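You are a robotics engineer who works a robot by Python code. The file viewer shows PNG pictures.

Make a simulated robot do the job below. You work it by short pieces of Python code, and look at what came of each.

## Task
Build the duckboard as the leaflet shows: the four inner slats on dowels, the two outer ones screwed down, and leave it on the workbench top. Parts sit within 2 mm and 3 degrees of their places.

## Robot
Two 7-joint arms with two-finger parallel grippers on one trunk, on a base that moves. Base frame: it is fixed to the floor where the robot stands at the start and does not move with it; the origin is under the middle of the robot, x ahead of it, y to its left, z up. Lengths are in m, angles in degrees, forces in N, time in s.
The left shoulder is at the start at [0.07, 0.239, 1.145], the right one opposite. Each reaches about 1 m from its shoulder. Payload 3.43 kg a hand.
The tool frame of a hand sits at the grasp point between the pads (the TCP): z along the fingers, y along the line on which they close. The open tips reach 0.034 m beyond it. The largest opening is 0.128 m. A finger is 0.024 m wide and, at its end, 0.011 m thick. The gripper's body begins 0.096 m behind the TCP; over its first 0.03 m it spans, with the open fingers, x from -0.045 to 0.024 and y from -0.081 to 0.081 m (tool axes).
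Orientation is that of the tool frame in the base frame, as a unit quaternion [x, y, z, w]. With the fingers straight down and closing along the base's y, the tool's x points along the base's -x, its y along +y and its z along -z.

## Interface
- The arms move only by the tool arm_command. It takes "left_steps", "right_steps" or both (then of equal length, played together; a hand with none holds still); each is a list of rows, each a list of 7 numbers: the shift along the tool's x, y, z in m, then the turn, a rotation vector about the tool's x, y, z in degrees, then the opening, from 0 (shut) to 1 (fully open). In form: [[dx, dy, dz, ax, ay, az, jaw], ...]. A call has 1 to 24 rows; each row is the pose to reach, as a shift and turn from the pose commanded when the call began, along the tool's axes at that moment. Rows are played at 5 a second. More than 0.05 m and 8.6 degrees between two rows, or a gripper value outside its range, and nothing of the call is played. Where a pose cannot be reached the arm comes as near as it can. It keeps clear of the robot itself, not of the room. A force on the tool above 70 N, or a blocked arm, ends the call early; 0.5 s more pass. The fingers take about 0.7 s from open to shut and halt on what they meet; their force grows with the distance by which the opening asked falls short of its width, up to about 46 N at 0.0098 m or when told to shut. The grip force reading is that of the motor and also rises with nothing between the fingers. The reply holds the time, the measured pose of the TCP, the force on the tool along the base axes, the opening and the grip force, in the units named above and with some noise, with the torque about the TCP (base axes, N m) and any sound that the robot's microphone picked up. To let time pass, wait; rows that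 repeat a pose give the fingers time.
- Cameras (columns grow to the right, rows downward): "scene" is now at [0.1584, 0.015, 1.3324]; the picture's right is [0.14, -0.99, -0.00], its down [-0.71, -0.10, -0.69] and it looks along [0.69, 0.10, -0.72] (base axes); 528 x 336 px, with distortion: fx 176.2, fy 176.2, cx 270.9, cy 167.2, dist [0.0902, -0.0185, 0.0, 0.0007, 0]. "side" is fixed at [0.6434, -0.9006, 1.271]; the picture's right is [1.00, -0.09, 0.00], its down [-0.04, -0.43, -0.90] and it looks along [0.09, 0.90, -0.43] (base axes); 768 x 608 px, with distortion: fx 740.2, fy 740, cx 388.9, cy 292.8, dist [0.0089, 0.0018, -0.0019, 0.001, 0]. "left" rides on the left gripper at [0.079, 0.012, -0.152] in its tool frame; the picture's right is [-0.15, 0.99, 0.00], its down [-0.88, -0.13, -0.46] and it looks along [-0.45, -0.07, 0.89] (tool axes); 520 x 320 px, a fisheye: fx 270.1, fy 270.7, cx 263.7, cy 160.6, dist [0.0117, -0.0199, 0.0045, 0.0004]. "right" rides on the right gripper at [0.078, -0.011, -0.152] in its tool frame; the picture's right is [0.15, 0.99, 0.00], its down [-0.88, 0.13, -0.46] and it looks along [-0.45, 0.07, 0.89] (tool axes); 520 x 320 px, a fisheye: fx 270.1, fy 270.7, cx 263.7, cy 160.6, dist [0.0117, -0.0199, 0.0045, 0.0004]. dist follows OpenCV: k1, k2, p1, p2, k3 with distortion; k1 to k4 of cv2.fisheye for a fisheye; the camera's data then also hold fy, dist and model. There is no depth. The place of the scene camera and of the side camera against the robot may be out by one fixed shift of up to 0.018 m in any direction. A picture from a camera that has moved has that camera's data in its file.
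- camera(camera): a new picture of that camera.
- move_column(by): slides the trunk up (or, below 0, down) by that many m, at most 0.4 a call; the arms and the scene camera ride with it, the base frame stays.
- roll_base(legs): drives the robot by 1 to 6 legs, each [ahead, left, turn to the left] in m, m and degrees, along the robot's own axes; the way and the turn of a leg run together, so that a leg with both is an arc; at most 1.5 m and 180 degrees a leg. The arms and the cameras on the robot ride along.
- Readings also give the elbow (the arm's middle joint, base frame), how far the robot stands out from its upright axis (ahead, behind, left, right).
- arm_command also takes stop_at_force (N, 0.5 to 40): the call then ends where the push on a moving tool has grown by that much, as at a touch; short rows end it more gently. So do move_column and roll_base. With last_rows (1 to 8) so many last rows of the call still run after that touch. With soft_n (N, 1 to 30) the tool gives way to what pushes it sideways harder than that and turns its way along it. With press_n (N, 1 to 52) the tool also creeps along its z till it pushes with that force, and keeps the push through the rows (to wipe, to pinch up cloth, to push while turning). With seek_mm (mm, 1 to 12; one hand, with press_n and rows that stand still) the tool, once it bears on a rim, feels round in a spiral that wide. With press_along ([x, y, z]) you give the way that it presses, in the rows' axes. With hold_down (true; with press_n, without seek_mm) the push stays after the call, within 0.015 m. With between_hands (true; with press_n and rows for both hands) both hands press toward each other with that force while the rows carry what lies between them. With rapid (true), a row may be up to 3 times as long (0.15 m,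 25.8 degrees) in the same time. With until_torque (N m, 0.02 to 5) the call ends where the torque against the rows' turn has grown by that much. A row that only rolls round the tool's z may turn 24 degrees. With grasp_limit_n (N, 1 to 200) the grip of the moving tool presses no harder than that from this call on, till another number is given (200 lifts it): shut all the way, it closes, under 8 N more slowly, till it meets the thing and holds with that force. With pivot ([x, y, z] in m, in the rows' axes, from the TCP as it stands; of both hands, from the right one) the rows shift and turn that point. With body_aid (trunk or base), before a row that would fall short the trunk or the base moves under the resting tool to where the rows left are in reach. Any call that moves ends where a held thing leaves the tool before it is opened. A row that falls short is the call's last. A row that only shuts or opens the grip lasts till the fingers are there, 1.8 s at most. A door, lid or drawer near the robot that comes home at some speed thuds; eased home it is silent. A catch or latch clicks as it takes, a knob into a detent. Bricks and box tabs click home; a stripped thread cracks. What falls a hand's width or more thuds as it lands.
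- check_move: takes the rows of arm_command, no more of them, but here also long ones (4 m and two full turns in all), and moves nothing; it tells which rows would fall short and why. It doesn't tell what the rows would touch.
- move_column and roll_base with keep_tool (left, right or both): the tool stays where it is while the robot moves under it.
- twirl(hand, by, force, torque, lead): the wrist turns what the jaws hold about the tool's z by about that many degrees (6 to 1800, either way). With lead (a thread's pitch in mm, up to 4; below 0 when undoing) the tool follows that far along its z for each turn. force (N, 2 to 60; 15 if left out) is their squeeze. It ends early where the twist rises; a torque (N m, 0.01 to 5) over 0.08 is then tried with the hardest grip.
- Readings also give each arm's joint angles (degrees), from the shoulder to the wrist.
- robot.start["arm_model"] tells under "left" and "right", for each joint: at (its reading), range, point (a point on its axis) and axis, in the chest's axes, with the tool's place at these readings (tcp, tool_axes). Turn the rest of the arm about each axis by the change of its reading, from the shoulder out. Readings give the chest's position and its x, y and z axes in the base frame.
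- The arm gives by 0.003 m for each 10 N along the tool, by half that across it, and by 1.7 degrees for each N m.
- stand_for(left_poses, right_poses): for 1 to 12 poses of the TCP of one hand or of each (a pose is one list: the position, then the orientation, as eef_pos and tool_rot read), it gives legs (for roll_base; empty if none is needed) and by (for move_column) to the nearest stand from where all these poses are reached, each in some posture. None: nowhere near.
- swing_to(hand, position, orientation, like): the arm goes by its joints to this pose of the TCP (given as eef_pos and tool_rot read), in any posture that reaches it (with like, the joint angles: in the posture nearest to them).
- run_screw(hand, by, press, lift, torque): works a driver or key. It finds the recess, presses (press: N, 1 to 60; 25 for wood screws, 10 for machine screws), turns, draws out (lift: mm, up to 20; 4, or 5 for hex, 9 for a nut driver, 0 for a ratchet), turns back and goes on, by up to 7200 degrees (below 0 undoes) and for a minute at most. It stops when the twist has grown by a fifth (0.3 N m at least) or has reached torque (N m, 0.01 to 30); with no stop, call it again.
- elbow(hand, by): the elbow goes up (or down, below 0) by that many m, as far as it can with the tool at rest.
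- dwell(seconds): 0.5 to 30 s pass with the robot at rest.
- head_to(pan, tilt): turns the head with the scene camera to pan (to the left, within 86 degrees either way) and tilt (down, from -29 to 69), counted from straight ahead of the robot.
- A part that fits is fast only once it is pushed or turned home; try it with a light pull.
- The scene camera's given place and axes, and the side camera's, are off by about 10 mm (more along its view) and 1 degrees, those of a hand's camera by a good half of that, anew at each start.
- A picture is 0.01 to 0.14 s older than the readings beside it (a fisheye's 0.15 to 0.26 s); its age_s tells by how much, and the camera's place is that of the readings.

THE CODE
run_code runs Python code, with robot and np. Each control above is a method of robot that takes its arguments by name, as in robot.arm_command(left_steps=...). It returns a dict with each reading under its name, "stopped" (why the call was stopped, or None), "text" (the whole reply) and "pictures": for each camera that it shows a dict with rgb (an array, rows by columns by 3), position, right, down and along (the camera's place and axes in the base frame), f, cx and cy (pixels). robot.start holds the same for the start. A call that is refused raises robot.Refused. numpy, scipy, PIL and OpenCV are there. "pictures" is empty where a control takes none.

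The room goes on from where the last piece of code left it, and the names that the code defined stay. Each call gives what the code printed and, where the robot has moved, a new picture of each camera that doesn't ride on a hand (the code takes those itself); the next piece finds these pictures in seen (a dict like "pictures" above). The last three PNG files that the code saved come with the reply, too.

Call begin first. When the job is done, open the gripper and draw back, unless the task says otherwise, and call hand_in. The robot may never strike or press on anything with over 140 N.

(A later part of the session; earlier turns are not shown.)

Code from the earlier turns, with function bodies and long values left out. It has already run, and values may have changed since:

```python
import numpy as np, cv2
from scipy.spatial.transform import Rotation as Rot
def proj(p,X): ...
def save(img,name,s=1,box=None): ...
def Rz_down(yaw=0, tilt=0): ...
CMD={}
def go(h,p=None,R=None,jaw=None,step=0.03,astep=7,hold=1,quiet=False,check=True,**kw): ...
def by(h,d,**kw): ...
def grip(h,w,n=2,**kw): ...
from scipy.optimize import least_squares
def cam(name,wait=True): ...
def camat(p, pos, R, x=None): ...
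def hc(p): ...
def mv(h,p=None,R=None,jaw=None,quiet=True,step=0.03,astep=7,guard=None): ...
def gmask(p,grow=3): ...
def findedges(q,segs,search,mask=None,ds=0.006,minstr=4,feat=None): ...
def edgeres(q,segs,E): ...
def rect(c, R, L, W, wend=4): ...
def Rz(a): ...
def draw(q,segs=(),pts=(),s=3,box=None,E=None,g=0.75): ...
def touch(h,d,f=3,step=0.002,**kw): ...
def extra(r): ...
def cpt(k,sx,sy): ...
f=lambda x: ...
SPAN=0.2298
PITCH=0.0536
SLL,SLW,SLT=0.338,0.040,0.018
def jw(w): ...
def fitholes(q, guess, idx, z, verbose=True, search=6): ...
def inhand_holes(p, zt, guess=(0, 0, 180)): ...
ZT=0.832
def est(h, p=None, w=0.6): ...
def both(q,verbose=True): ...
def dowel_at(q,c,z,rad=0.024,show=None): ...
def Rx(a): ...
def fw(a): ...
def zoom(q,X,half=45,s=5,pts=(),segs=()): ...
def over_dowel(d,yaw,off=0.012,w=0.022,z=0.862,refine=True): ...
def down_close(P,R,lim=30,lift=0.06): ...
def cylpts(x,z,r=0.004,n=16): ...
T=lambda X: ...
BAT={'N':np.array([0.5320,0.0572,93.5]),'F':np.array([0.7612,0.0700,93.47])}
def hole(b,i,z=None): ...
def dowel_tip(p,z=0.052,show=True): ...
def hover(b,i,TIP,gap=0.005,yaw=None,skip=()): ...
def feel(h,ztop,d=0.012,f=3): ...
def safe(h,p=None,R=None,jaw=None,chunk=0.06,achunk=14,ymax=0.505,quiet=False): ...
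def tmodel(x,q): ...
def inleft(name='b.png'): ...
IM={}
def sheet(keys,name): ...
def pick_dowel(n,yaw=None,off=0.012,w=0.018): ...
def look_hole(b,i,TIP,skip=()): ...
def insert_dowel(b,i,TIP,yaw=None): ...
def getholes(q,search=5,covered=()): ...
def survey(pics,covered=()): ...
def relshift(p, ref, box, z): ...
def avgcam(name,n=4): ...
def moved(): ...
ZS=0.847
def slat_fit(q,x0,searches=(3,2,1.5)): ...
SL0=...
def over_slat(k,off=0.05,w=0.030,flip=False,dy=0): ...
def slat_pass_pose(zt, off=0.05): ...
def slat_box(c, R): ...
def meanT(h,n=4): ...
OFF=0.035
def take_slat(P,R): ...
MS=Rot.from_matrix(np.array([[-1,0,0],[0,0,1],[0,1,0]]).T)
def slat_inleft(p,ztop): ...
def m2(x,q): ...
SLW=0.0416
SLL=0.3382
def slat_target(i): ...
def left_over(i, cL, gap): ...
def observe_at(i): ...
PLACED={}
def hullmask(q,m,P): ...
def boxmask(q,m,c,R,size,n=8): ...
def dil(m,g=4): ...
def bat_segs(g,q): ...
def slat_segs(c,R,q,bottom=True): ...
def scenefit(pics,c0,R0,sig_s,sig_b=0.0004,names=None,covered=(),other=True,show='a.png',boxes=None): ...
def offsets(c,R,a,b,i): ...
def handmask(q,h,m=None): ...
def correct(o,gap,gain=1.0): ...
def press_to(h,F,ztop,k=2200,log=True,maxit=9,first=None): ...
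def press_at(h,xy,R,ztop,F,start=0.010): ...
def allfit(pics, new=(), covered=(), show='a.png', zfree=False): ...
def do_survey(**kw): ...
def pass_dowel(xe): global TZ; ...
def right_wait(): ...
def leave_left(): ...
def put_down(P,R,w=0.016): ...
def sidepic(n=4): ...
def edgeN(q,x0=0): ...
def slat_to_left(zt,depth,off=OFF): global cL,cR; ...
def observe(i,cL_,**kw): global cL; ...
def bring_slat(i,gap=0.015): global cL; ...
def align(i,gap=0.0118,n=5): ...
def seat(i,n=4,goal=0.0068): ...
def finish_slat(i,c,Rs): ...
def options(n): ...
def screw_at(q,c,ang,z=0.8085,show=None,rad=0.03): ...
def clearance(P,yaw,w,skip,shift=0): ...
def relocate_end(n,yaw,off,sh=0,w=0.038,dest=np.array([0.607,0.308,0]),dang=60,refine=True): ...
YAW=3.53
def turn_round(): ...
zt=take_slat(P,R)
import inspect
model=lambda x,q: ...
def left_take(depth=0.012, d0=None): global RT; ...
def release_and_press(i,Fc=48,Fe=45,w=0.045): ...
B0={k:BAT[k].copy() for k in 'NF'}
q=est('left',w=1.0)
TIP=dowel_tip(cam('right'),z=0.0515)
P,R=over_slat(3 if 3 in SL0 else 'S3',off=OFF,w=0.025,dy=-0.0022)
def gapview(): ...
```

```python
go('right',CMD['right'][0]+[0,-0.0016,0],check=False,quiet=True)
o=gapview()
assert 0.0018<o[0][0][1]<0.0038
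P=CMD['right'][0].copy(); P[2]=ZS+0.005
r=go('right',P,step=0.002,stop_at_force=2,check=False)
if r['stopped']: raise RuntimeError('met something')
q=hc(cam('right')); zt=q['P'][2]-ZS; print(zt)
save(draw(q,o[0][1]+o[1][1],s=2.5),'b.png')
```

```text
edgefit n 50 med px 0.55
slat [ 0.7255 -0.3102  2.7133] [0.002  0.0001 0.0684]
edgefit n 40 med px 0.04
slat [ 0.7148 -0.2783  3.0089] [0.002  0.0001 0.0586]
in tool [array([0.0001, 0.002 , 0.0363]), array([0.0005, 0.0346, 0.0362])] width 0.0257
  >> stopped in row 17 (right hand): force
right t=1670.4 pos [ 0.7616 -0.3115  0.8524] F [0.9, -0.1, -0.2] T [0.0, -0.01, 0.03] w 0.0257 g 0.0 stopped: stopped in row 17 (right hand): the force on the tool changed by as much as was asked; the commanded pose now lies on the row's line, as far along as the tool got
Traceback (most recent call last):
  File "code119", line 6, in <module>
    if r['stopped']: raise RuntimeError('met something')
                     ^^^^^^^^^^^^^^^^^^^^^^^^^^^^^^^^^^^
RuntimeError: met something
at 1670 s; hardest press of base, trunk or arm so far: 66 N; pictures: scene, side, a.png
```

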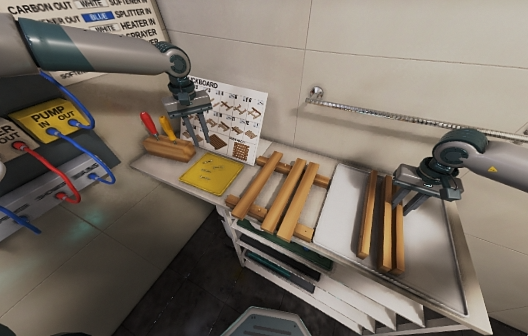

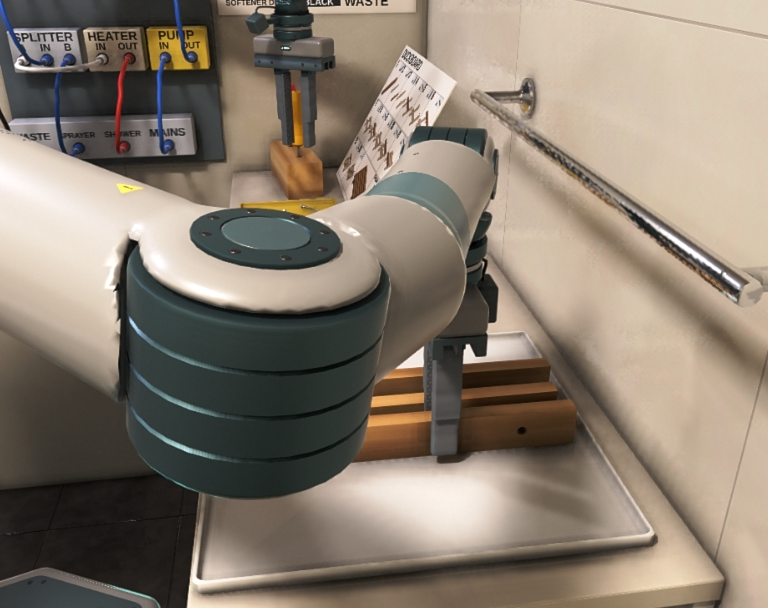

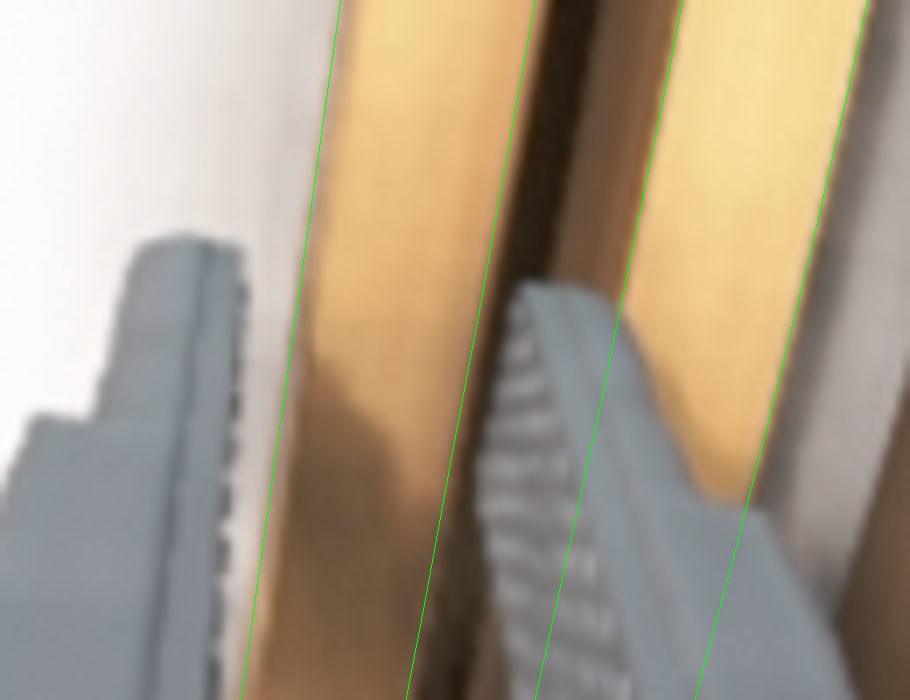

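```python
by('right',[0,0,0.002],check=False,quiet=True)
q=hc(cam('right')); zt=q['P'][2]-ZS; print(zt)
IM['a']=draw(q,o[0][1]+o[1][1],s=2,box=(150,0,400,270))
r=grip('right',0,n=4,grasp_limit_n=200)
for dz,st in((0.004,0.002),(0.016,0.004),(0.035,0.005)):
    r=by('right',[0,0,dz],step=st,check=False,hold=3,quiet=True); print('load',r['right_mean force'],r['right_wrist_torque'],r['right_width'])
    if r['stopped']: raise RuntimeError('lost')
q=hc(cam('right')); c_=np.array([OFF,0.0005,zt+SLW/2]); IM['b']=draw(q,slat_box(q['P']+q['R'].apply(c_),q['R']*MS),s=2,box=(150,0,400,270)); sheet(['a','b'],'b.png')
```

```text
0.008904605670895016
right t=1672.6 pos [ 0.7605 -0.3097  0.8557] F [-0.3, 0.5, 0.8] T [0.02, -0.13, 0.0] w 0.0175 g 46.8 stopped: None
load [0.08, 0.05, -2.05] [0.0, -0.02, -0.04] 0.0175
load [0.07, 0.15, -1.6] [0.0, -0.04, 0.01] 0.0175
load [0.14, -0.28, -1.78] [0.01, -0.03, -0.02] 0.0175
at 1678 s; hardest press of base, trunk or arm so far: 66 N; pictures: scene, side, b.png
```

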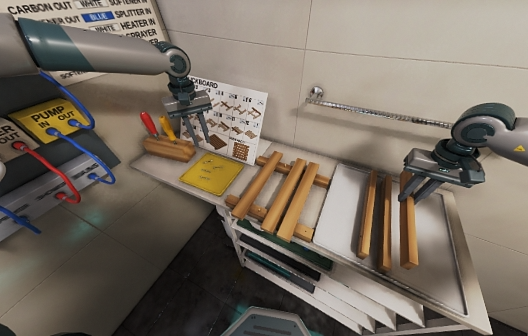

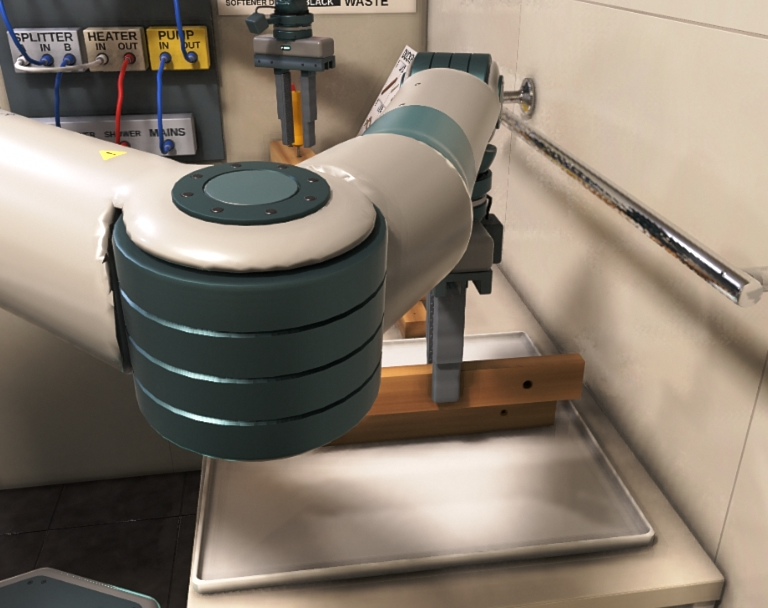

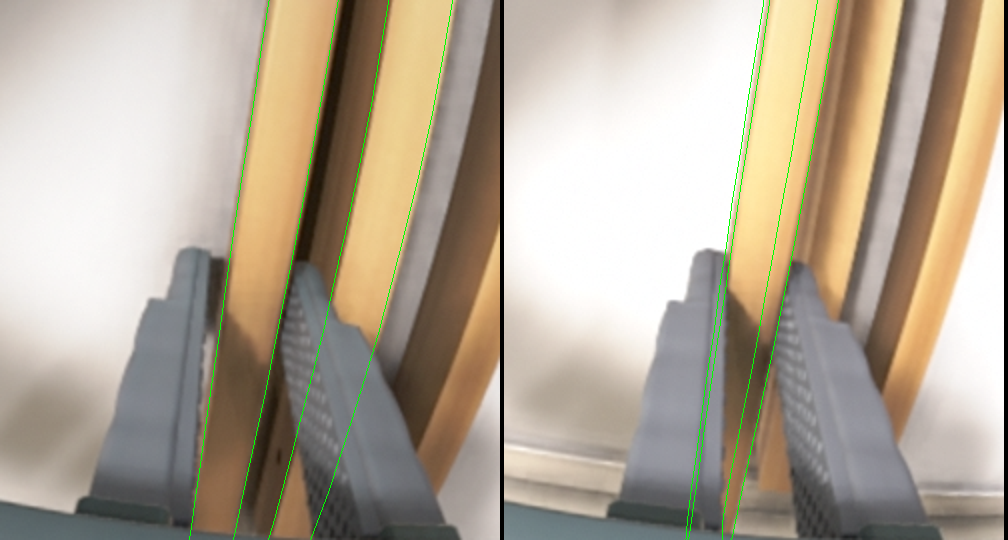

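```python
cL=slat_to_left(zt,0.0078)
```

```text
[(55, array([-0.0018, -0.0869,  0.0408])), (43, array([-0.0007, -2.4358,  0.0404])), (19, array([ 0.0063, -6.3007,  0.043 ]))]
in left: y 0.73 mm yaw -0.11 width 40.66
left t=1702.4 pos [ 0.6671 -0.1063  0.9218] F [-0.2, 0.0, -0.5] T [-0.23, -0.11, -0.22] w 0.0413 g 46.0 stopped: None
right [0.5, -0.7, -1.5] [0.19, 0.01, 0.23]
centre in left [0.0011 0.     0.0362]
right t=1705.1 pos [ 0.7    -0.1515  0.9158] F [-0.1, -0.2, 0.3] T [-0.01, 0.01, -0.01] w 0.0337 g 0.0 stopped: None
right t=1707.6 pos [ 0.6995 -0.1856  0.9522] F [-0.8, -0.4, 0.1] T [-0.04, -0.01, 0.02] w 0.0337 g 0.0 stopped: None
0.0413 [-0.08, 0.35, -0.14]
at 1709 s; hardest press of base, trunk or arm so far: 66 N; pictures: scene, side, b.png
```

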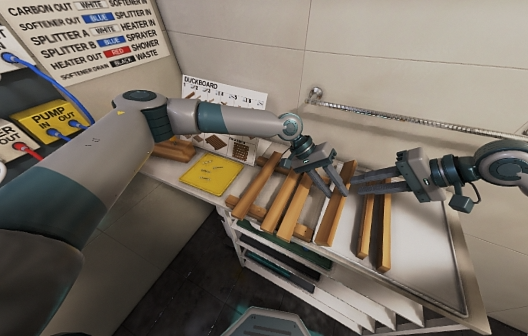

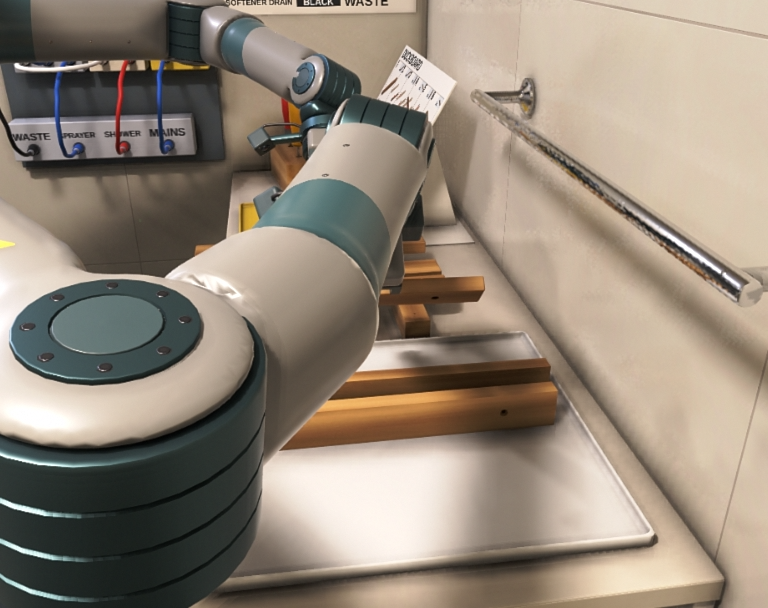

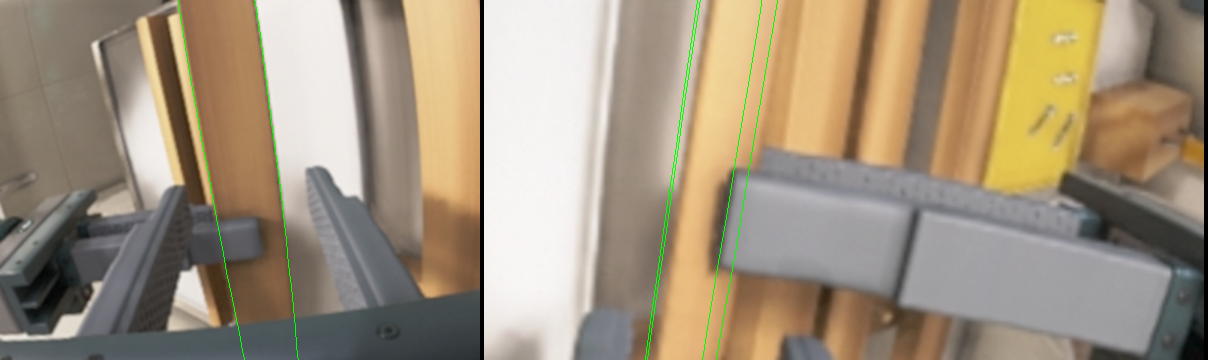

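```python
bring_slat(3); o=align(3); print(o*1000)
```

```text
left elbow [0.4523, 0.3338, 1.2723] q [106.4, 16.9, -118.7, 103.7, 100.7, -63.7, 62.1] chest [0.1415, -0.1567, 1.1718] base [0.1345, -0.1576, 21.5]
fit: pts [(156, 44, 3), (37, 17, 1)] med 0.43 sd [0.38 0.24 0.34]
centre in left [ 0.002  -0.0003  0.0373]
batten hole minus slat hole, mm: near [ -0.92  -1.31 -15.11] far [ -1.19   0.55 -14.57] roll 0.13
correct [ -1.05  -0.38 -14.84] yaw 0.47 pitch 0.13
fit: pts [(157, 44, 3), (38, 17, 1)] med 0.47 sd [0.38 0.24 0.33]
centre in left [ 0.0016 -0.0003  0.0374]
batten hole minus slat hole, mm: near [ -0.27  -0.09 -12.59] far [ -0.44  -0.41 -11.34] roll 0.27
[[ -0.2697  -0.0866 -12.5886]
 [ -0.4419  -0.4055 -11.3446]]
at 1727 s; hardest press of base, trunk or arm so far: 66 N; pictures: scene, side, a.png
```

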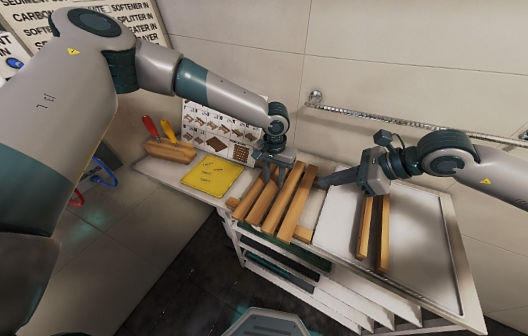

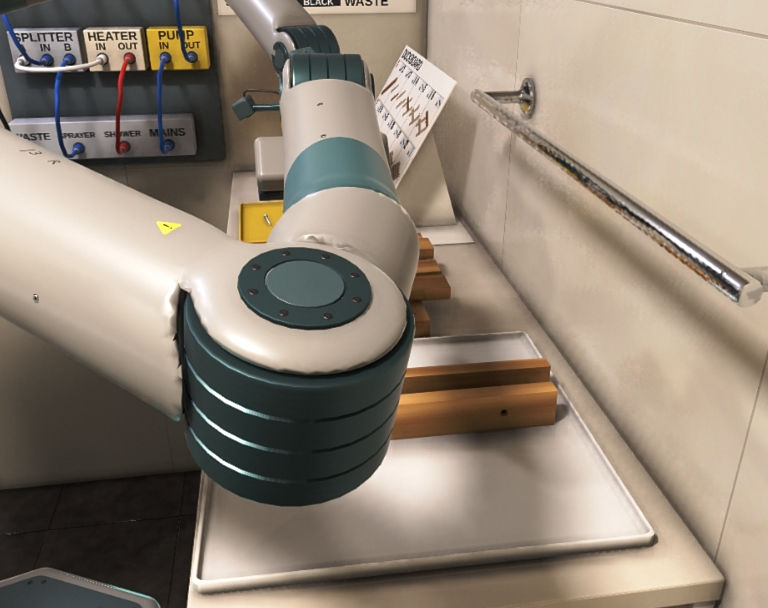

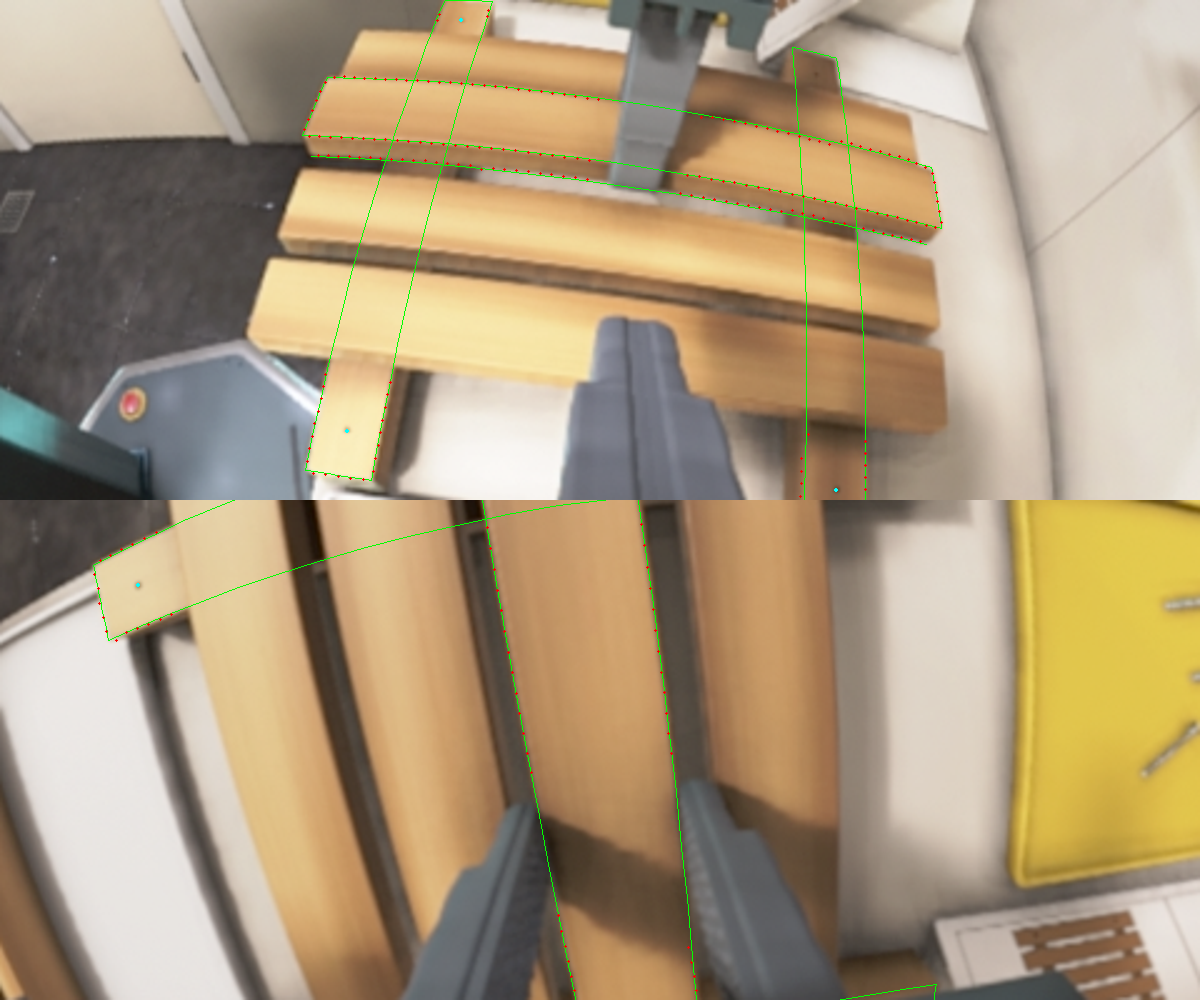

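```python
ok,c,Rs=seat(3); print(ok)
if ok: finish_slat(3,c,Rs)
```

```text
fit: pts [(154, 43, 3), (38, 17, 1)] med 0.38 sd [0.38 0.24 0.33]
centre in left [ 0.0014 -0.0003  0.0376]
batten hole minus slat hole, mm: near [ 0.21 -0.62 -6.33] far [ 0.03 -0.19 -5.38] roll 0.16
True
[-2.54, 0.12, 2.29]
0.0454 [-2.0, 0.3, 1.2]
0.0454 [-0.2, -0.5, 0.0]
  >> stopped in row 4 (left hand): force
felt 6.7 mm True
   stands 3.0 [-2.36  1.51 14.7 ]
   stands 1.6 [-3.51  0.8  31.52]
   stands 0.3 [-1.5   1.28 41.27]
   stands 0.3 [-1.8   1.48 47.93]
N
  >> stopped in row 6 (left hand): force
felt 0.1 mm True
   stands -0.4 [-1.2   2.58 25.69]
   stands 0.3 [-1.82  3.27 44.72]
F
  >> stopped in row 6 (left hand): force
felt -0.2 mm True
   stands 0.0 [-2.21  0.48 20.3 ]
   stands 0.0 [-4.88  2.13 38.47]
   stands 0.0 [-2.57  1.97 43.74]
  >> stopped in row 5 (left hand): force
felt -0.3 mm True
  >> stopped in row 5 (left hand): force
felt 0.0 mm True
holes [1, 3, 3] N [ 0.5291  0.0535 93.6892] F [ 0.7587  0.0686 93.7223] span 230.14 shear 0.18 dyaw 0.03 med 0.47
 slat 1 batten hole minus slat hole, mm: near [-0.03 -0.29  0.  ] far [0.31 0.38 0.  ] roll 0.00
 slat 2 batten hole minus slat hole, mm: near [-0.03 -0.12  0.  ] far [0.29 0.32 0.  ] roll 0.00
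 slat 3 batten hole minus slat hole, mm: near [-0.15  0.06  0.  ] far [0.14 0.47 0.  ] roll 0.00
 slat 4 batten hole minus slat hole, mm: near [-0.23 -0.01 -0.  ] far [ 0.04  0.41 -0.  ] roll 0.00
at 1799 s; hardest press of base, trunk or arm so far: 66 N; pictures: scene, side, a.png
```

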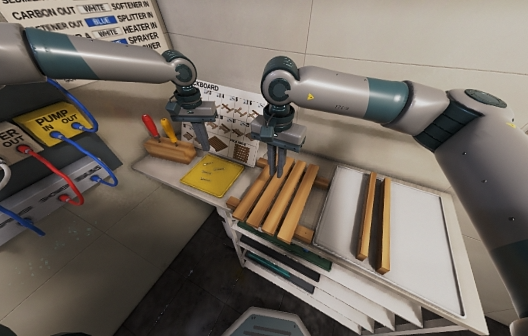

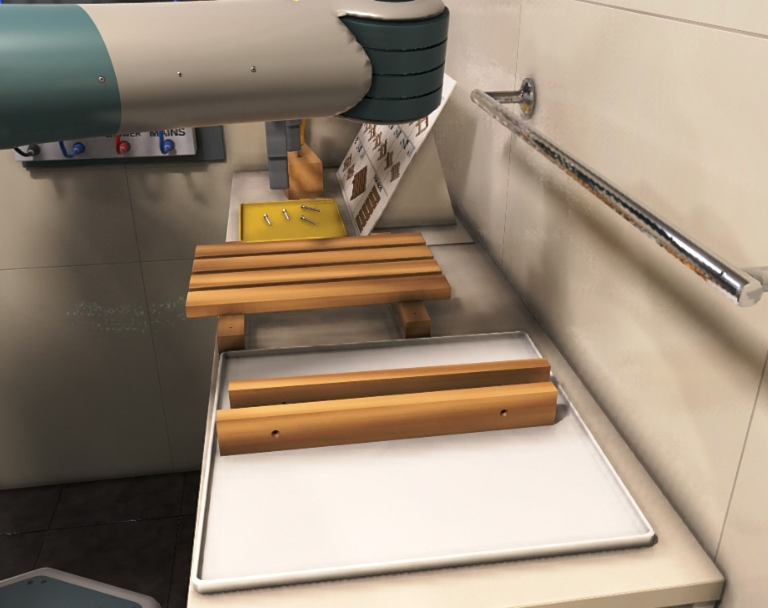

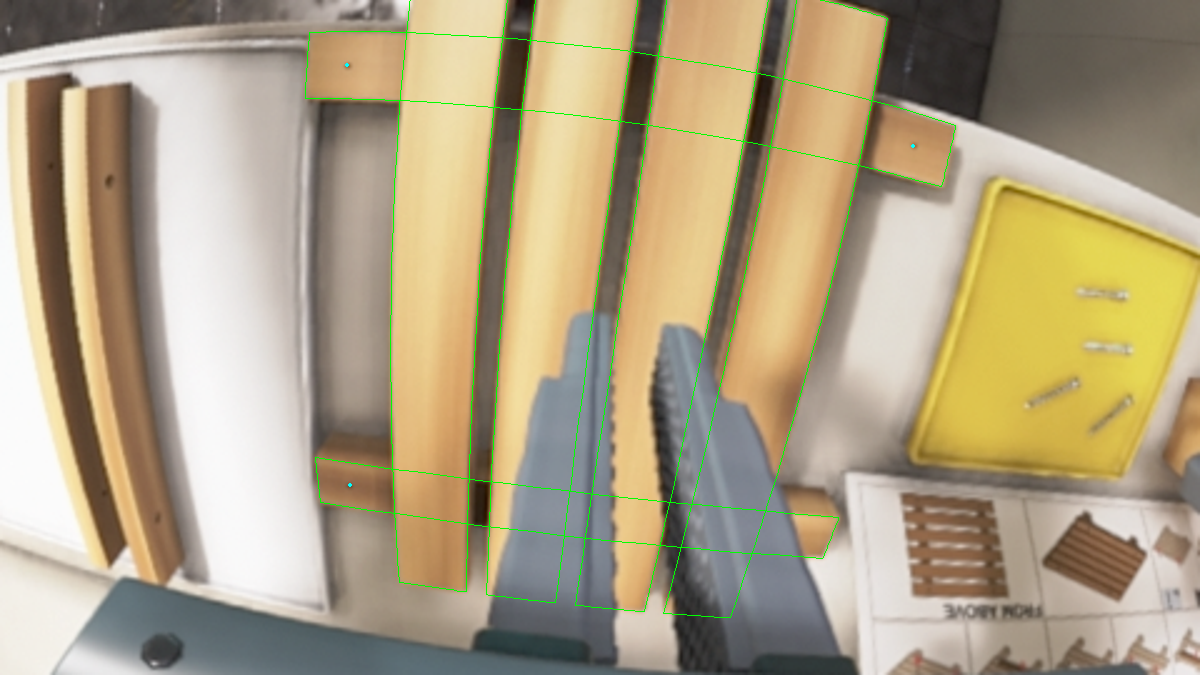

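```python
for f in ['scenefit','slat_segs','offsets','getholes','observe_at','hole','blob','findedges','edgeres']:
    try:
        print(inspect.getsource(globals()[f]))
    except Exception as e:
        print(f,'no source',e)
print(SLL,SLW,SLT,SPAN,PITCH,YAW)
mv('right',[0.70,-0.2,0.97],Rz_down(2))
P,R=over_slat(1,off=OFF,w=0.030)
```

```text
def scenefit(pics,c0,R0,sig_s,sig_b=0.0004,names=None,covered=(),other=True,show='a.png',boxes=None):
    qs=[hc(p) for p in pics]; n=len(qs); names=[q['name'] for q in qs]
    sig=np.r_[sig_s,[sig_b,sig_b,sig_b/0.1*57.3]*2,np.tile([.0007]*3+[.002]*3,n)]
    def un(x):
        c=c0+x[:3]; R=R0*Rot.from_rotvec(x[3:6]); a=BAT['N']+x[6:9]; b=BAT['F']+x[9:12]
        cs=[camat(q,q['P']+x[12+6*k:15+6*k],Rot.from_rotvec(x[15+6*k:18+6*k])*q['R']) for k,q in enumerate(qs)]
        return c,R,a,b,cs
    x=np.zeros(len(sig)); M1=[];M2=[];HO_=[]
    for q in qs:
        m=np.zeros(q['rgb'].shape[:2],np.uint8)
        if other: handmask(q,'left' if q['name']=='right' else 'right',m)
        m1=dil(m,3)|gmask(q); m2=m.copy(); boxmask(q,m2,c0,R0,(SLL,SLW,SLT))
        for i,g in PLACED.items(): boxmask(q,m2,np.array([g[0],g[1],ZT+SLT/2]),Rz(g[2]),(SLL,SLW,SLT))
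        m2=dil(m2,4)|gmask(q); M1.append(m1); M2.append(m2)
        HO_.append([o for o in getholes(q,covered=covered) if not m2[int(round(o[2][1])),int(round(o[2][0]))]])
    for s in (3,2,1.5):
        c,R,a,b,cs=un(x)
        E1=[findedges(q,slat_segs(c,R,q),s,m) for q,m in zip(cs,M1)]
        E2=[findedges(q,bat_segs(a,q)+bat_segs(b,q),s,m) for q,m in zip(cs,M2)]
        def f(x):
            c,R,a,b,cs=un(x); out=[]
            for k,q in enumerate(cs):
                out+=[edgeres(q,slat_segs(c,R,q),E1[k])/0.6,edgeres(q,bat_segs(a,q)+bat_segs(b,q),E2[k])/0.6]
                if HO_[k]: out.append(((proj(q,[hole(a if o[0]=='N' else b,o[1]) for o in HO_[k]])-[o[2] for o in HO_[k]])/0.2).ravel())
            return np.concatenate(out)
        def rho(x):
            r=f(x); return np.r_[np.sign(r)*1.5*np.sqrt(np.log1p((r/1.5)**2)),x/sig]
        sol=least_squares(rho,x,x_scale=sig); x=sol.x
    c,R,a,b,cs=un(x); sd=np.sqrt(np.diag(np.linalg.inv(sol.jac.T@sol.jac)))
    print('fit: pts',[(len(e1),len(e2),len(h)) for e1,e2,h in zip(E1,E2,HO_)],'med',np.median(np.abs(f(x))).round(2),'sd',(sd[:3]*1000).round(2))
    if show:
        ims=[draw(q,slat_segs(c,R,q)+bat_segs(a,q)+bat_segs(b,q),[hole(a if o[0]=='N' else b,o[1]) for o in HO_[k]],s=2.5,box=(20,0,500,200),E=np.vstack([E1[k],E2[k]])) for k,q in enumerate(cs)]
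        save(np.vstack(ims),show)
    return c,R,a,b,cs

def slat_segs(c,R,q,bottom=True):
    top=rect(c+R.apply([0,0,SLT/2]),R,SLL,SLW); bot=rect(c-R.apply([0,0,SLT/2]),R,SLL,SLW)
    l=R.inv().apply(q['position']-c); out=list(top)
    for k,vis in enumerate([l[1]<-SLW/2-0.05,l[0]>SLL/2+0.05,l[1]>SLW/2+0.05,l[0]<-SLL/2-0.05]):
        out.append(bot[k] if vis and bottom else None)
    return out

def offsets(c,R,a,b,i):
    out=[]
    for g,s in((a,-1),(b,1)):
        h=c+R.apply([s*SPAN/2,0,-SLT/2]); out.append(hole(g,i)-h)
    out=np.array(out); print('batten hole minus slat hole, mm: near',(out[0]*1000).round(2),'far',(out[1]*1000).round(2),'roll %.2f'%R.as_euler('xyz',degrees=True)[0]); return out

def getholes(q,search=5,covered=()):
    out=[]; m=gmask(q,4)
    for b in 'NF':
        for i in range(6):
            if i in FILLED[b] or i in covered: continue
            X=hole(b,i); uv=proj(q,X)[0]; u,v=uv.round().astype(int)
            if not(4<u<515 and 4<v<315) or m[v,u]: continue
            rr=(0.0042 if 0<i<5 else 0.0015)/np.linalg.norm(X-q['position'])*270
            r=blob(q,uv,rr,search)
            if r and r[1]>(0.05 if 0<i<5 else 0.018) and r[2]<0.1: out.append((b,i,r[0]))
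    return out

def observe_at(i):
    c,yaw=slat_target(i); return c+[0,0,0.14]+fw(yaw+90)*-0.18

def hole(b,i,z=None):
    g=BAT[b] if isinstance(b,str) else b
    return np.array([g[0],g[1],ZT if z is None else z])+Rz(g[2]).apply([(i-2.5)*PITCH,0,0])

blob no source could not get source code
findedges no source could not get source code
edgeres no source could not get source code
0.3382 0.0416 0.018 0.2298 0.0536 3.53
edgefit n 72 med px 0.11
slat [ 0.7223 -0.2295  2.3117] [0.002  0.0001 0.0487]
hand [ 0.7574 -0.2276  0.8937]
at 1805 s; hardest press of base, trunk or arm so far: 66 N; pictures: scene, side, a.png
```

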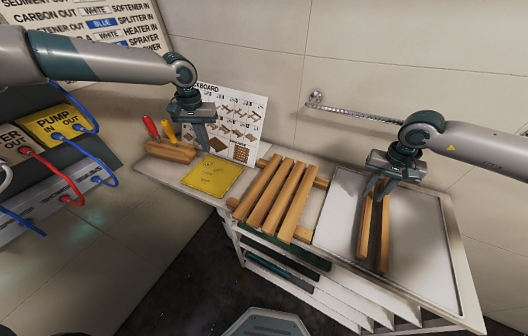

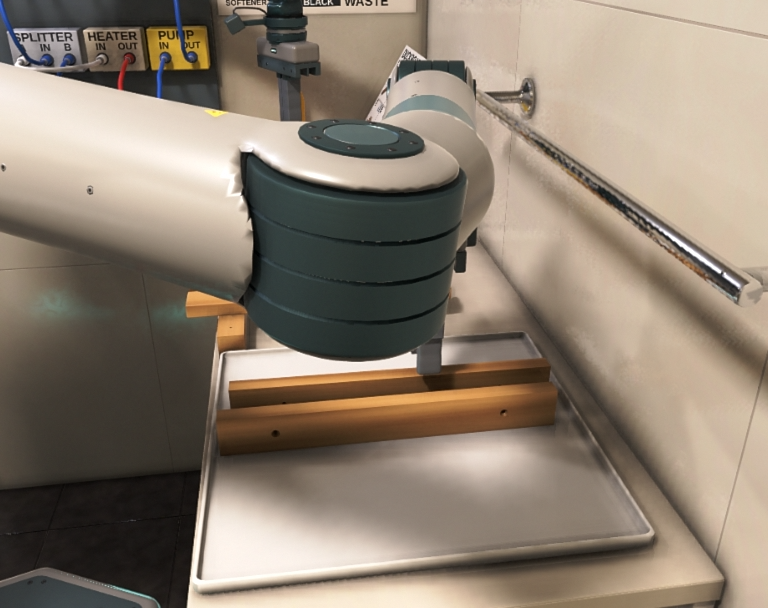

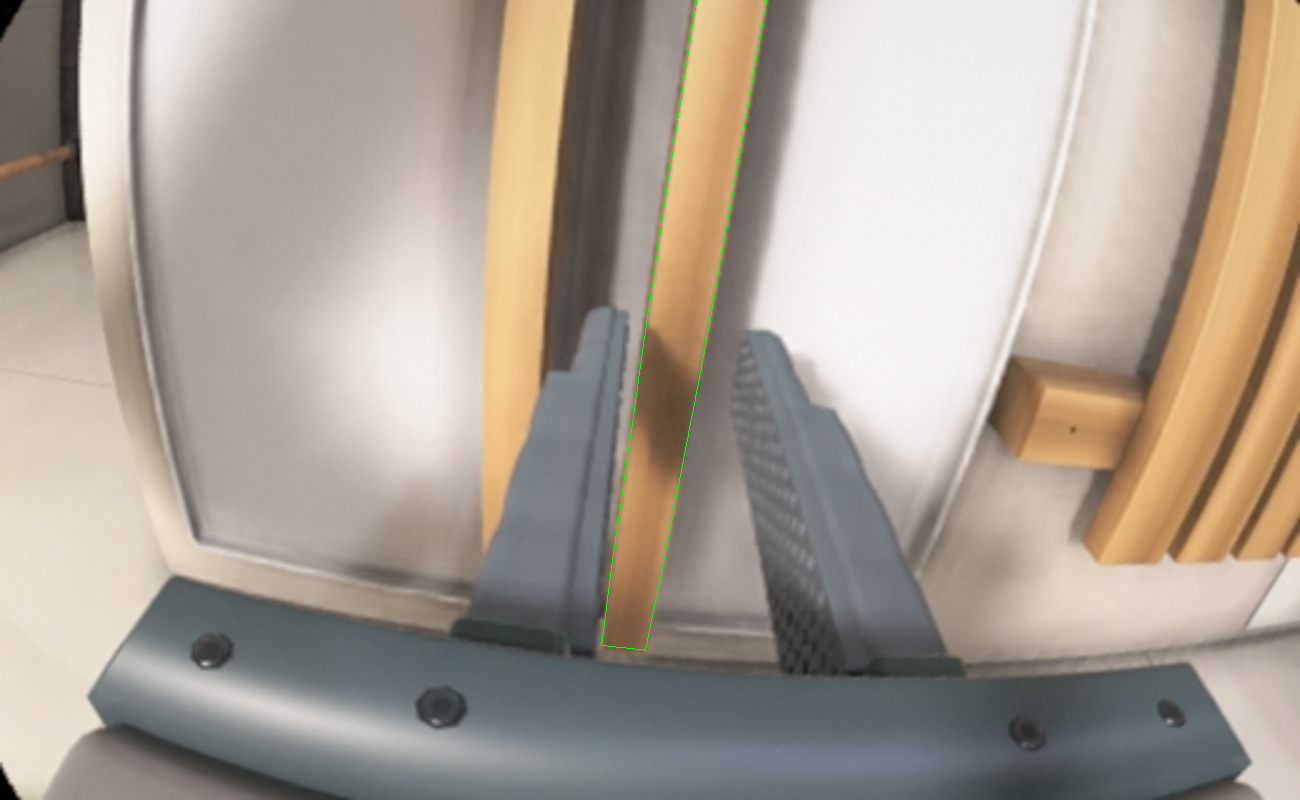

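```python
zt=take_slat(P,R); print(zt)
cL=slat_to_left(zt,0.0078)
```

```text
right t=1807.2 pos [ 0.7595 -0.2283  0.8499] F [0.5, -0.2, 0.3] T [-0.02, 0.01, 0.02] w 0.031 g 0.0 stopped: None
right t=1808.9 pos [ 0.7592 -0.2279  0.8498] F [1.4, -0.9, 0.6] T [-0.03, 0.06, 0.06] w 0.0177 g 46.2 stopped: None
load [0.25, 0.2, -1.65] [-0.03, -0.06, 0.0] 0.0177
load [0.09, -0.17, -1.69] [-0.02, -0.07, -0.05] 0.0177
load [-0.19, 0.32, -1.49] [0.01, -0.08, 0.01] 0.0177
0.0028929456765194317
[(56, array([-0.0014,  0.2001,  0.0421])), (41, array([0.0032, 0.1851, 0.033 ])), (20, array([ 0.009 , -5.5679,  0.0383]))]
in left: y 0.26 mm yaw 0.18 width 42.04
left t=1834.0 pos [ 0.6663 -0.1074  0.9203] F [0.1, -0.1, 0.3] T [0.07, -0.07, 0.1] w 0.0413 g 46.5 stopped: None
right [0.5, 0.4, -1.5] [-0.04, -0.01, -0.17]
centre in left [-0.0015  0.      0.0348]
right t=1836.7 pos [ 0.7022 -0.1471  0.9103] F [-0.6, -0.3, 0.0] T [0.03, -0.01, 0.02] w 0.0337 g 0.1 stopped: None
right t=1839.1 pos [ 0.7013 -0.1823  0.9447] F [-0.6, -0.4, 0.0] T [0.0, -0.01, 0.0] w 0.0337 g 0.1 stopped: None
0.0413 [-0.06, 0.4, 0.23]
at 1841 s; hardest press of base, trunk or arm so far: 66 N; pictures: scene, side, b.png
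```

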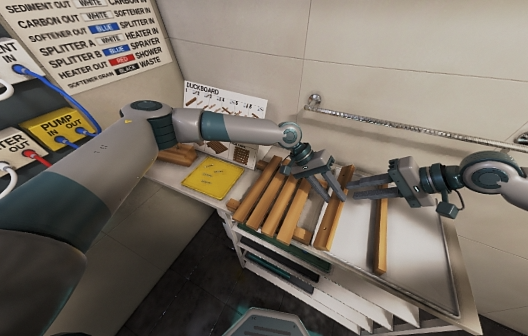

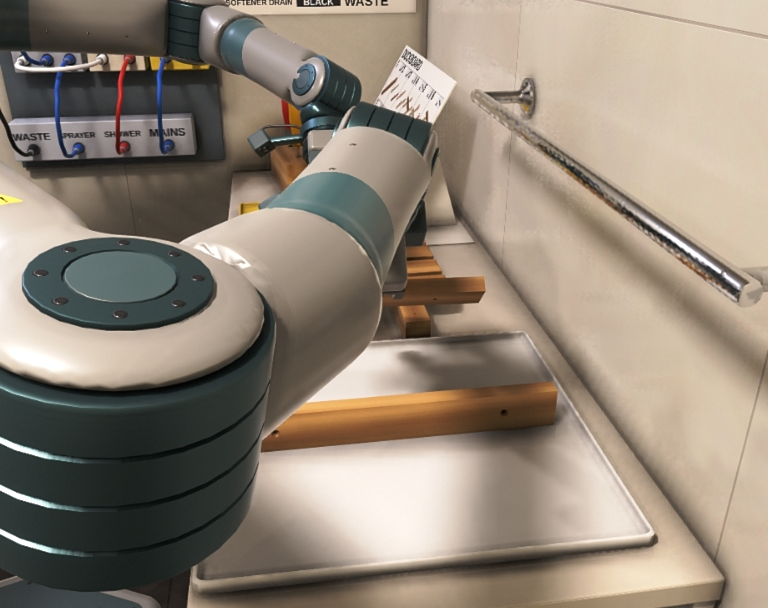

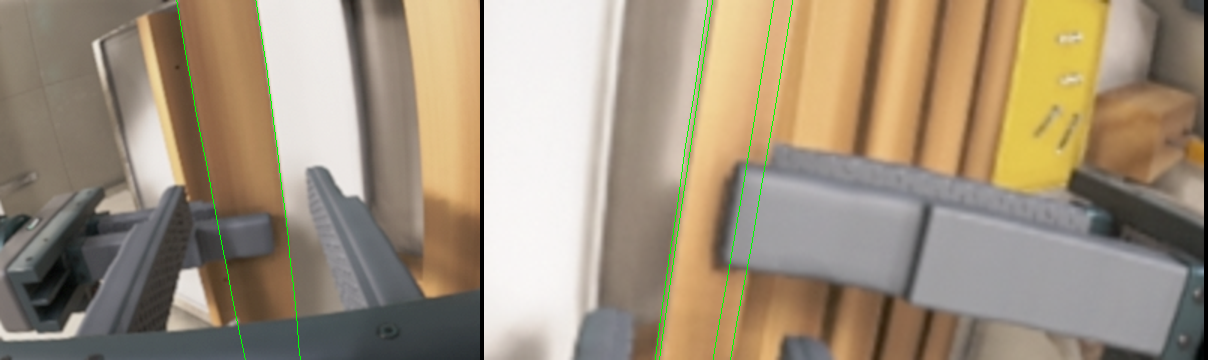

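```python
BOARD=np.r_[(BAT['N'][:2]+BAT['F'][:2])/2,np.degrees(np.arctan2(*(BAT['F'][:2]-BAT['N'][:2])[::-1]))]
BOARD[2]=0.5*BOARD[2]+0.5*((BAT['N'][2]+BAT['F'][2])/2-90); print(BOARD)
def parts(B):
    d=fw(B[2])[:2]; n=fw(B[2]+90)[:2]
    return np.r_[B[:2]-d*SPAN/2,B[2]+90],np.r_[B[:2]+d*SPAN/2,B[2]+90],{i:np.r_[B[:2]+n*(i-2.5)*PITCH,B[2]] for i in range(6)}
def setboard(B):
    global BOARD,YAW
    BOARD=np.array(B); BAT['N'],BAT['F'],sl=parts(B); YAW=B[2]
    for i in PLACED: PLACED[i]=sl[i]
def boardfit(pics,i,c0,R0,sig_s,sig_b=0.0004,other=True,show='a.png',extra=None,box=(20,0,500,220),bottom=True):
    qs=[hc(p) for p in pics]; n=len(qs); ids=[k for k in sorted(PLACED) if k!=i]
    sig=np.r_[sig_s,[sig_b,sig_b,sig_b/0.15*57.3],np.tile([.0007]*3+[.002]*3,n)]
    def un(x):
        c=c0+x[:3]; R=R0*Rot.from_rotvec(x[3:6]); B=BOARD+x[6:9]; a,b,sl=parts(B)
        cs=[camat(q,q['P']+x[9+6*k:12+6*k],Rot.from_rotvec(x[12+6*k:15+6*k])*q['R']) for k,q in enumerate(qs)]
        return c,R,a,b,sl,cs,B
    ss=lambda sl: sum([rect(np.r_[sl[k][:2],ZT+SLT],Rz(sl[k][2]),SLL,SLW) for k in ids],[])
    x=np.zeros(len(sig)); M1=[];M2=[];M3=[];HO_=[]
    for q in qs:
        m=np.zeros(q['rgb'].shape[:2],np.uint8)
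        if other: handmask(q,'left' if q['name']=='right' else 'right',m)
        M1.append(dil(m,3)|gmask(q)); m3=m.copy(); m2=m.copy(); boxmask(q,m2,c0,R0,(SLL,SLW,SLT)); boxmask(q,m3,c0+R0.apply([0,0,SLT/2-0.001]),R0,(SLL,SLW,0.002))
        if c0[2]>ZT+SLT/2+0.002: m3=m2.copy()
        M3.append(dil(m3,3)|gmask(q))
        for k in ids: g=PLACED[k]; boxmask(q,m2,np.array([g[0],g[1],ZT+SLT/2]),Rz(g[2]),(SLL,SLW,SLT))
        m2=dil(m2,4)|gmask(q); M2.append(m2)
        HO_.append([o for o in getholes(q) if not m2[int(round(o[2][1])),int(round(o[2][0]))]])
    for s in (3,2,1.5):
        c,R,a,b,sl,cs,B=un(x)
        E1=[findedges(q,slat_segs(c,R,q,bottom),s,m) for q,m in zip(cs,M1)]
        E2=[findedges(q,bat_segs(a,q)+bat_segs(b,q),s,m,ds=0.004) for q,m in zip(cs,M2)]
        E3=[findedges(q,ss(sl),s,m,ds=0.008) for q,m in zip(cs,M3)]
        def f(x):
            c,R,a,b,sl,cs,B=un(x); out=[]; sg=ss(sl); bs=bat_segs(a,0)+bat_segs(b,0)
            for k,q in enumerate(cs):
                out+=[edgeres(q,slat_segs(c,R,q,bottom),E1[k])/0.6,edgeres(q,bs,E2[k])/0.9,edgeres(q,sg,E3[k])/0.6]
                if HO_[k]: out.append(((proj(q,[hole(a if o[0]=='N' else b,o[1]) for o in HO_[k]])-[o[2] for o in HO_[k]])/0.2).ravel())
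            return np.concatenate(out)
        def rho(x):
            r=f(x); return np.r_[np.sign(r)*1.5*np.sqrt(np.log1p((r/1.5)**2)),x/sig]
        sol=least_squares(rho,x,x_scale=sig,max_nfev=15); x=sol.x
    c,R,a,b,sl,cs,B=un(x)
    print('fit: pts',[(len(e1),len(e2),len(e3),len(h)) for e1,e2,e3,h in zip(E1,E2,E3,HO_)],'med',np.median(np.abs(f(x))).round(2),'board',B)
    if show:
        ims=[draw(q,slat_segs(c,R,q,bottom)+ss(sl)+bat_segs(a,q)+bat_segs(b,q),[hole(g,i,c[2]+SLT/2) for g in (a,b)],s=2.5,box=box,E=np.vstack([e for e in (E1[k],E2[k],E3[k]) if len(e)])) for k,q in list(enumerate(cs))[-2:]]
        save(np.vstack(ims),show)
    return c,R,a,b,cs,B
def observe(i,cL_,**kw):
    global cL
    pr=avgcam('right',3); pl=avgcam('left',3); ql=hc(pl)
    c0=ql['P']+ql['R'].apply(cL_); R0=ql['R']*Rz_down(0).inv()
    c,R,a,b,cs,B=boardfit([pr,pl],i,c0,R0,[.002,.001,.001,.005,.01,.006],sig_b=0.0003,**kw)
    cl=cs[1]['R'].inv().apply(c-cs[1]['P']); print('centre in left',cl); cL=cl
    return offsets(c,R,a,b,i),c,R,a,b
setboard(BOARD)
bring_slat(0); o,c,Rs,a,b=observe(0,cL)
```

```text
[0.6439 0.0611 3.7284]
left elbow [0.5179, 0.206, 1.2732] q [104.4, -2.0, -114.9, 96.8, 102.2, -63.8, 74.6] chest [0.1414, -0.1571, 1.1785] base [0.1345, -0.1576, 21.5]
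fit: pts [(157, 14, 51, 0), (36, 20, 154, 1)] med 0.32 board [0.6441 0.0611 3.7532]
centre in left [ 0.0009 -0.0001  0.0346]
batten hole minus slat hole, mm: near [  2.38   0.35 -14.65] far [  2.27   2.25 -16.45] roll 0.39
at 1856 s; hardest press of base, trunk or arm so far: 66 N; pictures: scene, side, a.png
```

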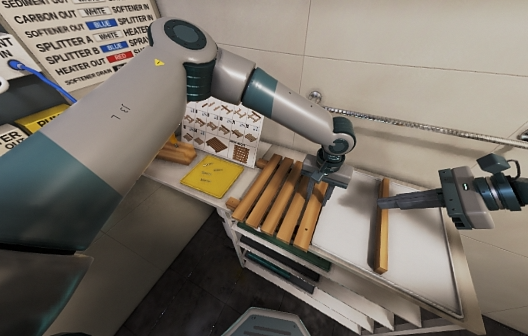

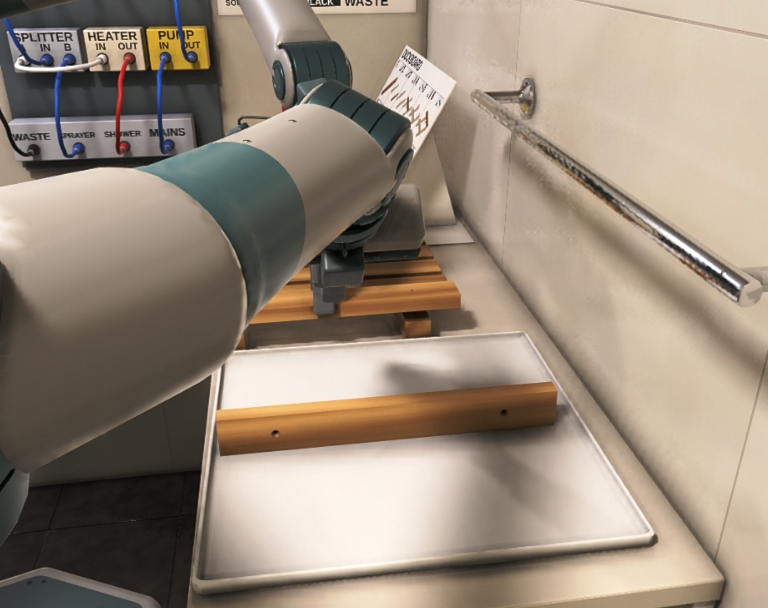

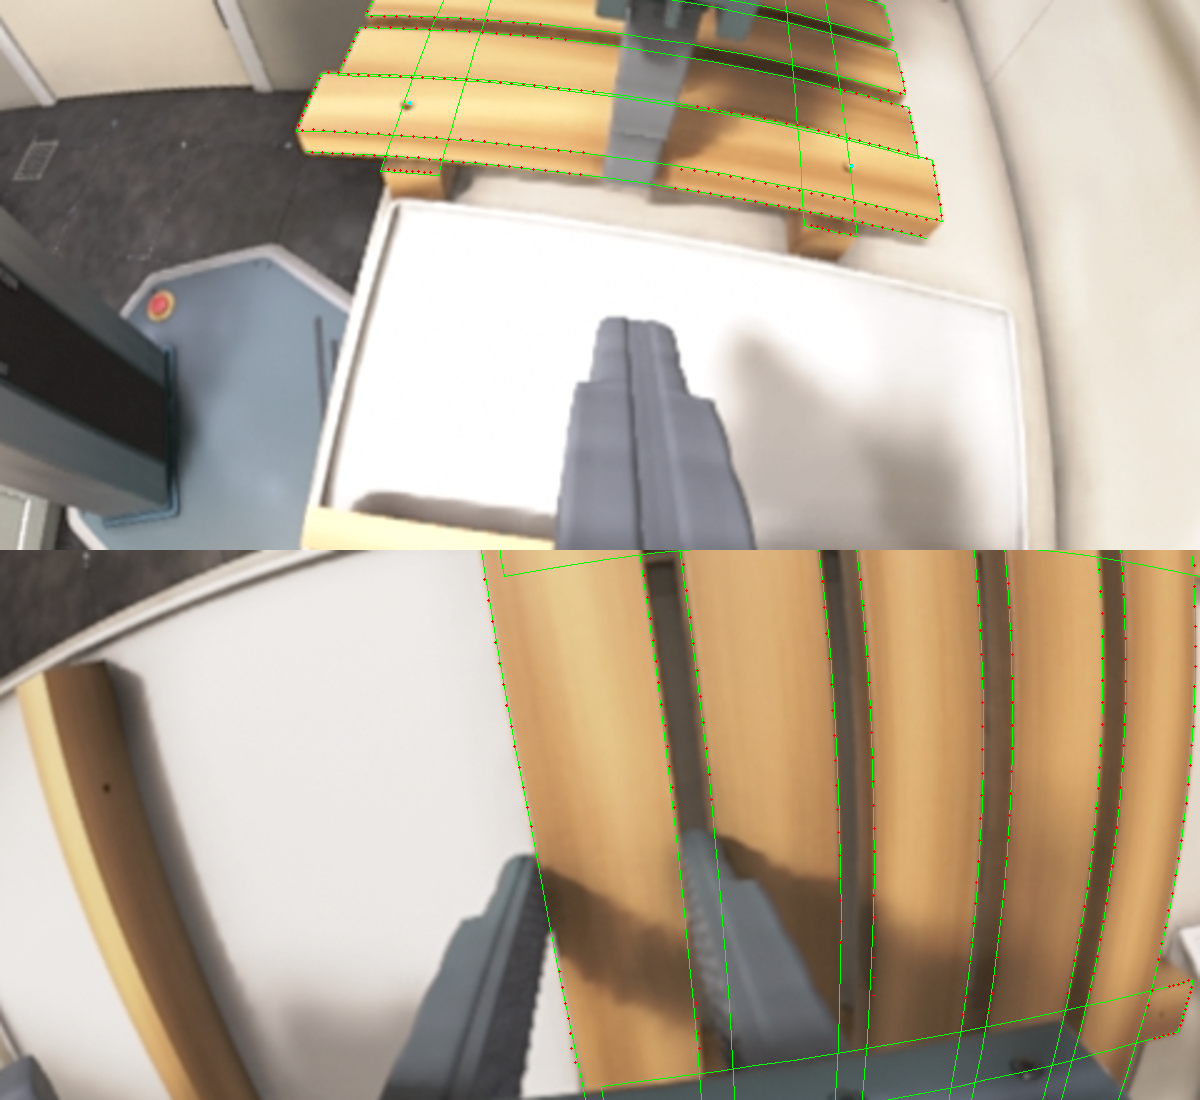

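```python
for k in range(5):
    correct(o,0.010,gain=0.85 if k==0 else 0.7)
    o,c,Rs,a,b=observe(0,cL)
    if np.abs(o[:,1]).max()<0.0005 and abs(o[:,0].mean())<0.0005: break
q=hc(avgcam('right',3))
IM['a']=zoom(q,c+Rs.apply([-SPAN/2,0,SLT/2]),half=14,s=12); IM['b']=zoom(q,c+Rs.apply([SPAN/2,0,SLT/2]),half=14,s=12)
q=hc(avgcam('left',3)); x=SL0[2]; IM['c']=zoom(q,np.r_[x[:2],0.827]+fw(x[2])*-SPAN/2+[0,0.009,0],half=14,s=12); sheet(['a','b','c'],'b.png')
```

```text
correct [  2.33   1.3  -15.55] yaw 0.47 pitch -0.45
fit: pts [(158, 3, 47, 0), (36, 20, 150, 1)] med 0.32 board [0.644  0.0611 3.6821]
centre in left [0.0006 0.0001 0.0341]
batten hole minus slat hole, mm: near [  0.85   0.12 -10.61] far [ 0.93 -0.96 -9.79] roll 0.07
correct [  0.89  -0.42 -10.2 ] yaw -0.27 pitch 0.20
fit: pts [(158, 3, 47, 0), (36, 19, 150, 1)] med 0.3 board [0.644  0.0611 3.6839]
centre in left [0.0006 0.0001 0.0342]
batten hole minus slat hole, mm: near [  0.8    0.09 -10.53] far [ 0.87 -0.96 -9.67] roll 0.08
correct [  0.84  -0.43 -10.1 ] yaw -0.26 pitch 0.21
fit: pts [(158, 4, 43, 0), (36, 19, 153, 1)] med 0.3 board [0.6441 0.0611 3.697 ]
centre in left [0.0006 0.0002 0.0343]
batten hole minus slat hole, mm: near [-0.56 -0.38 -9.59] far [ -0.6    0.32 -10.1 ] roll 0.45
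correct [-0.58 -0.03 -9.84] yaw 0.17 pitch -0.13
fit: pts [(158, 4, 44, 0), (36, 20, 154, 1)] med 0.31 board [0.6441 0.0611 3.6998]
centre in left [0.0006 0.0002 0.0343]
batten hole minus slat hole, mm: near [-0.6  -0.39 -9.64] far [ -0.65   0.31 -10.12] roll 0.41
correct [-0.62 -0.04 -9.88] yaw 0.18 pitch -0.12
fit: pts [(158, 0, 45, 0), (36, 19, 151, 1)] med 0.3 board [0.644  0.061  3.7323]
centre in left [0.0005 0.0002 0.034 ]
batten hole minus slat hole, mm: near [ -0.72   0.65 -10.43] far [ -0.63  -0.63 -10.19] roll 0.46
at 1865 s; hardest press of base, trunk or arm so far: 66 N; pictures: scene, side, a.png, b.png
```

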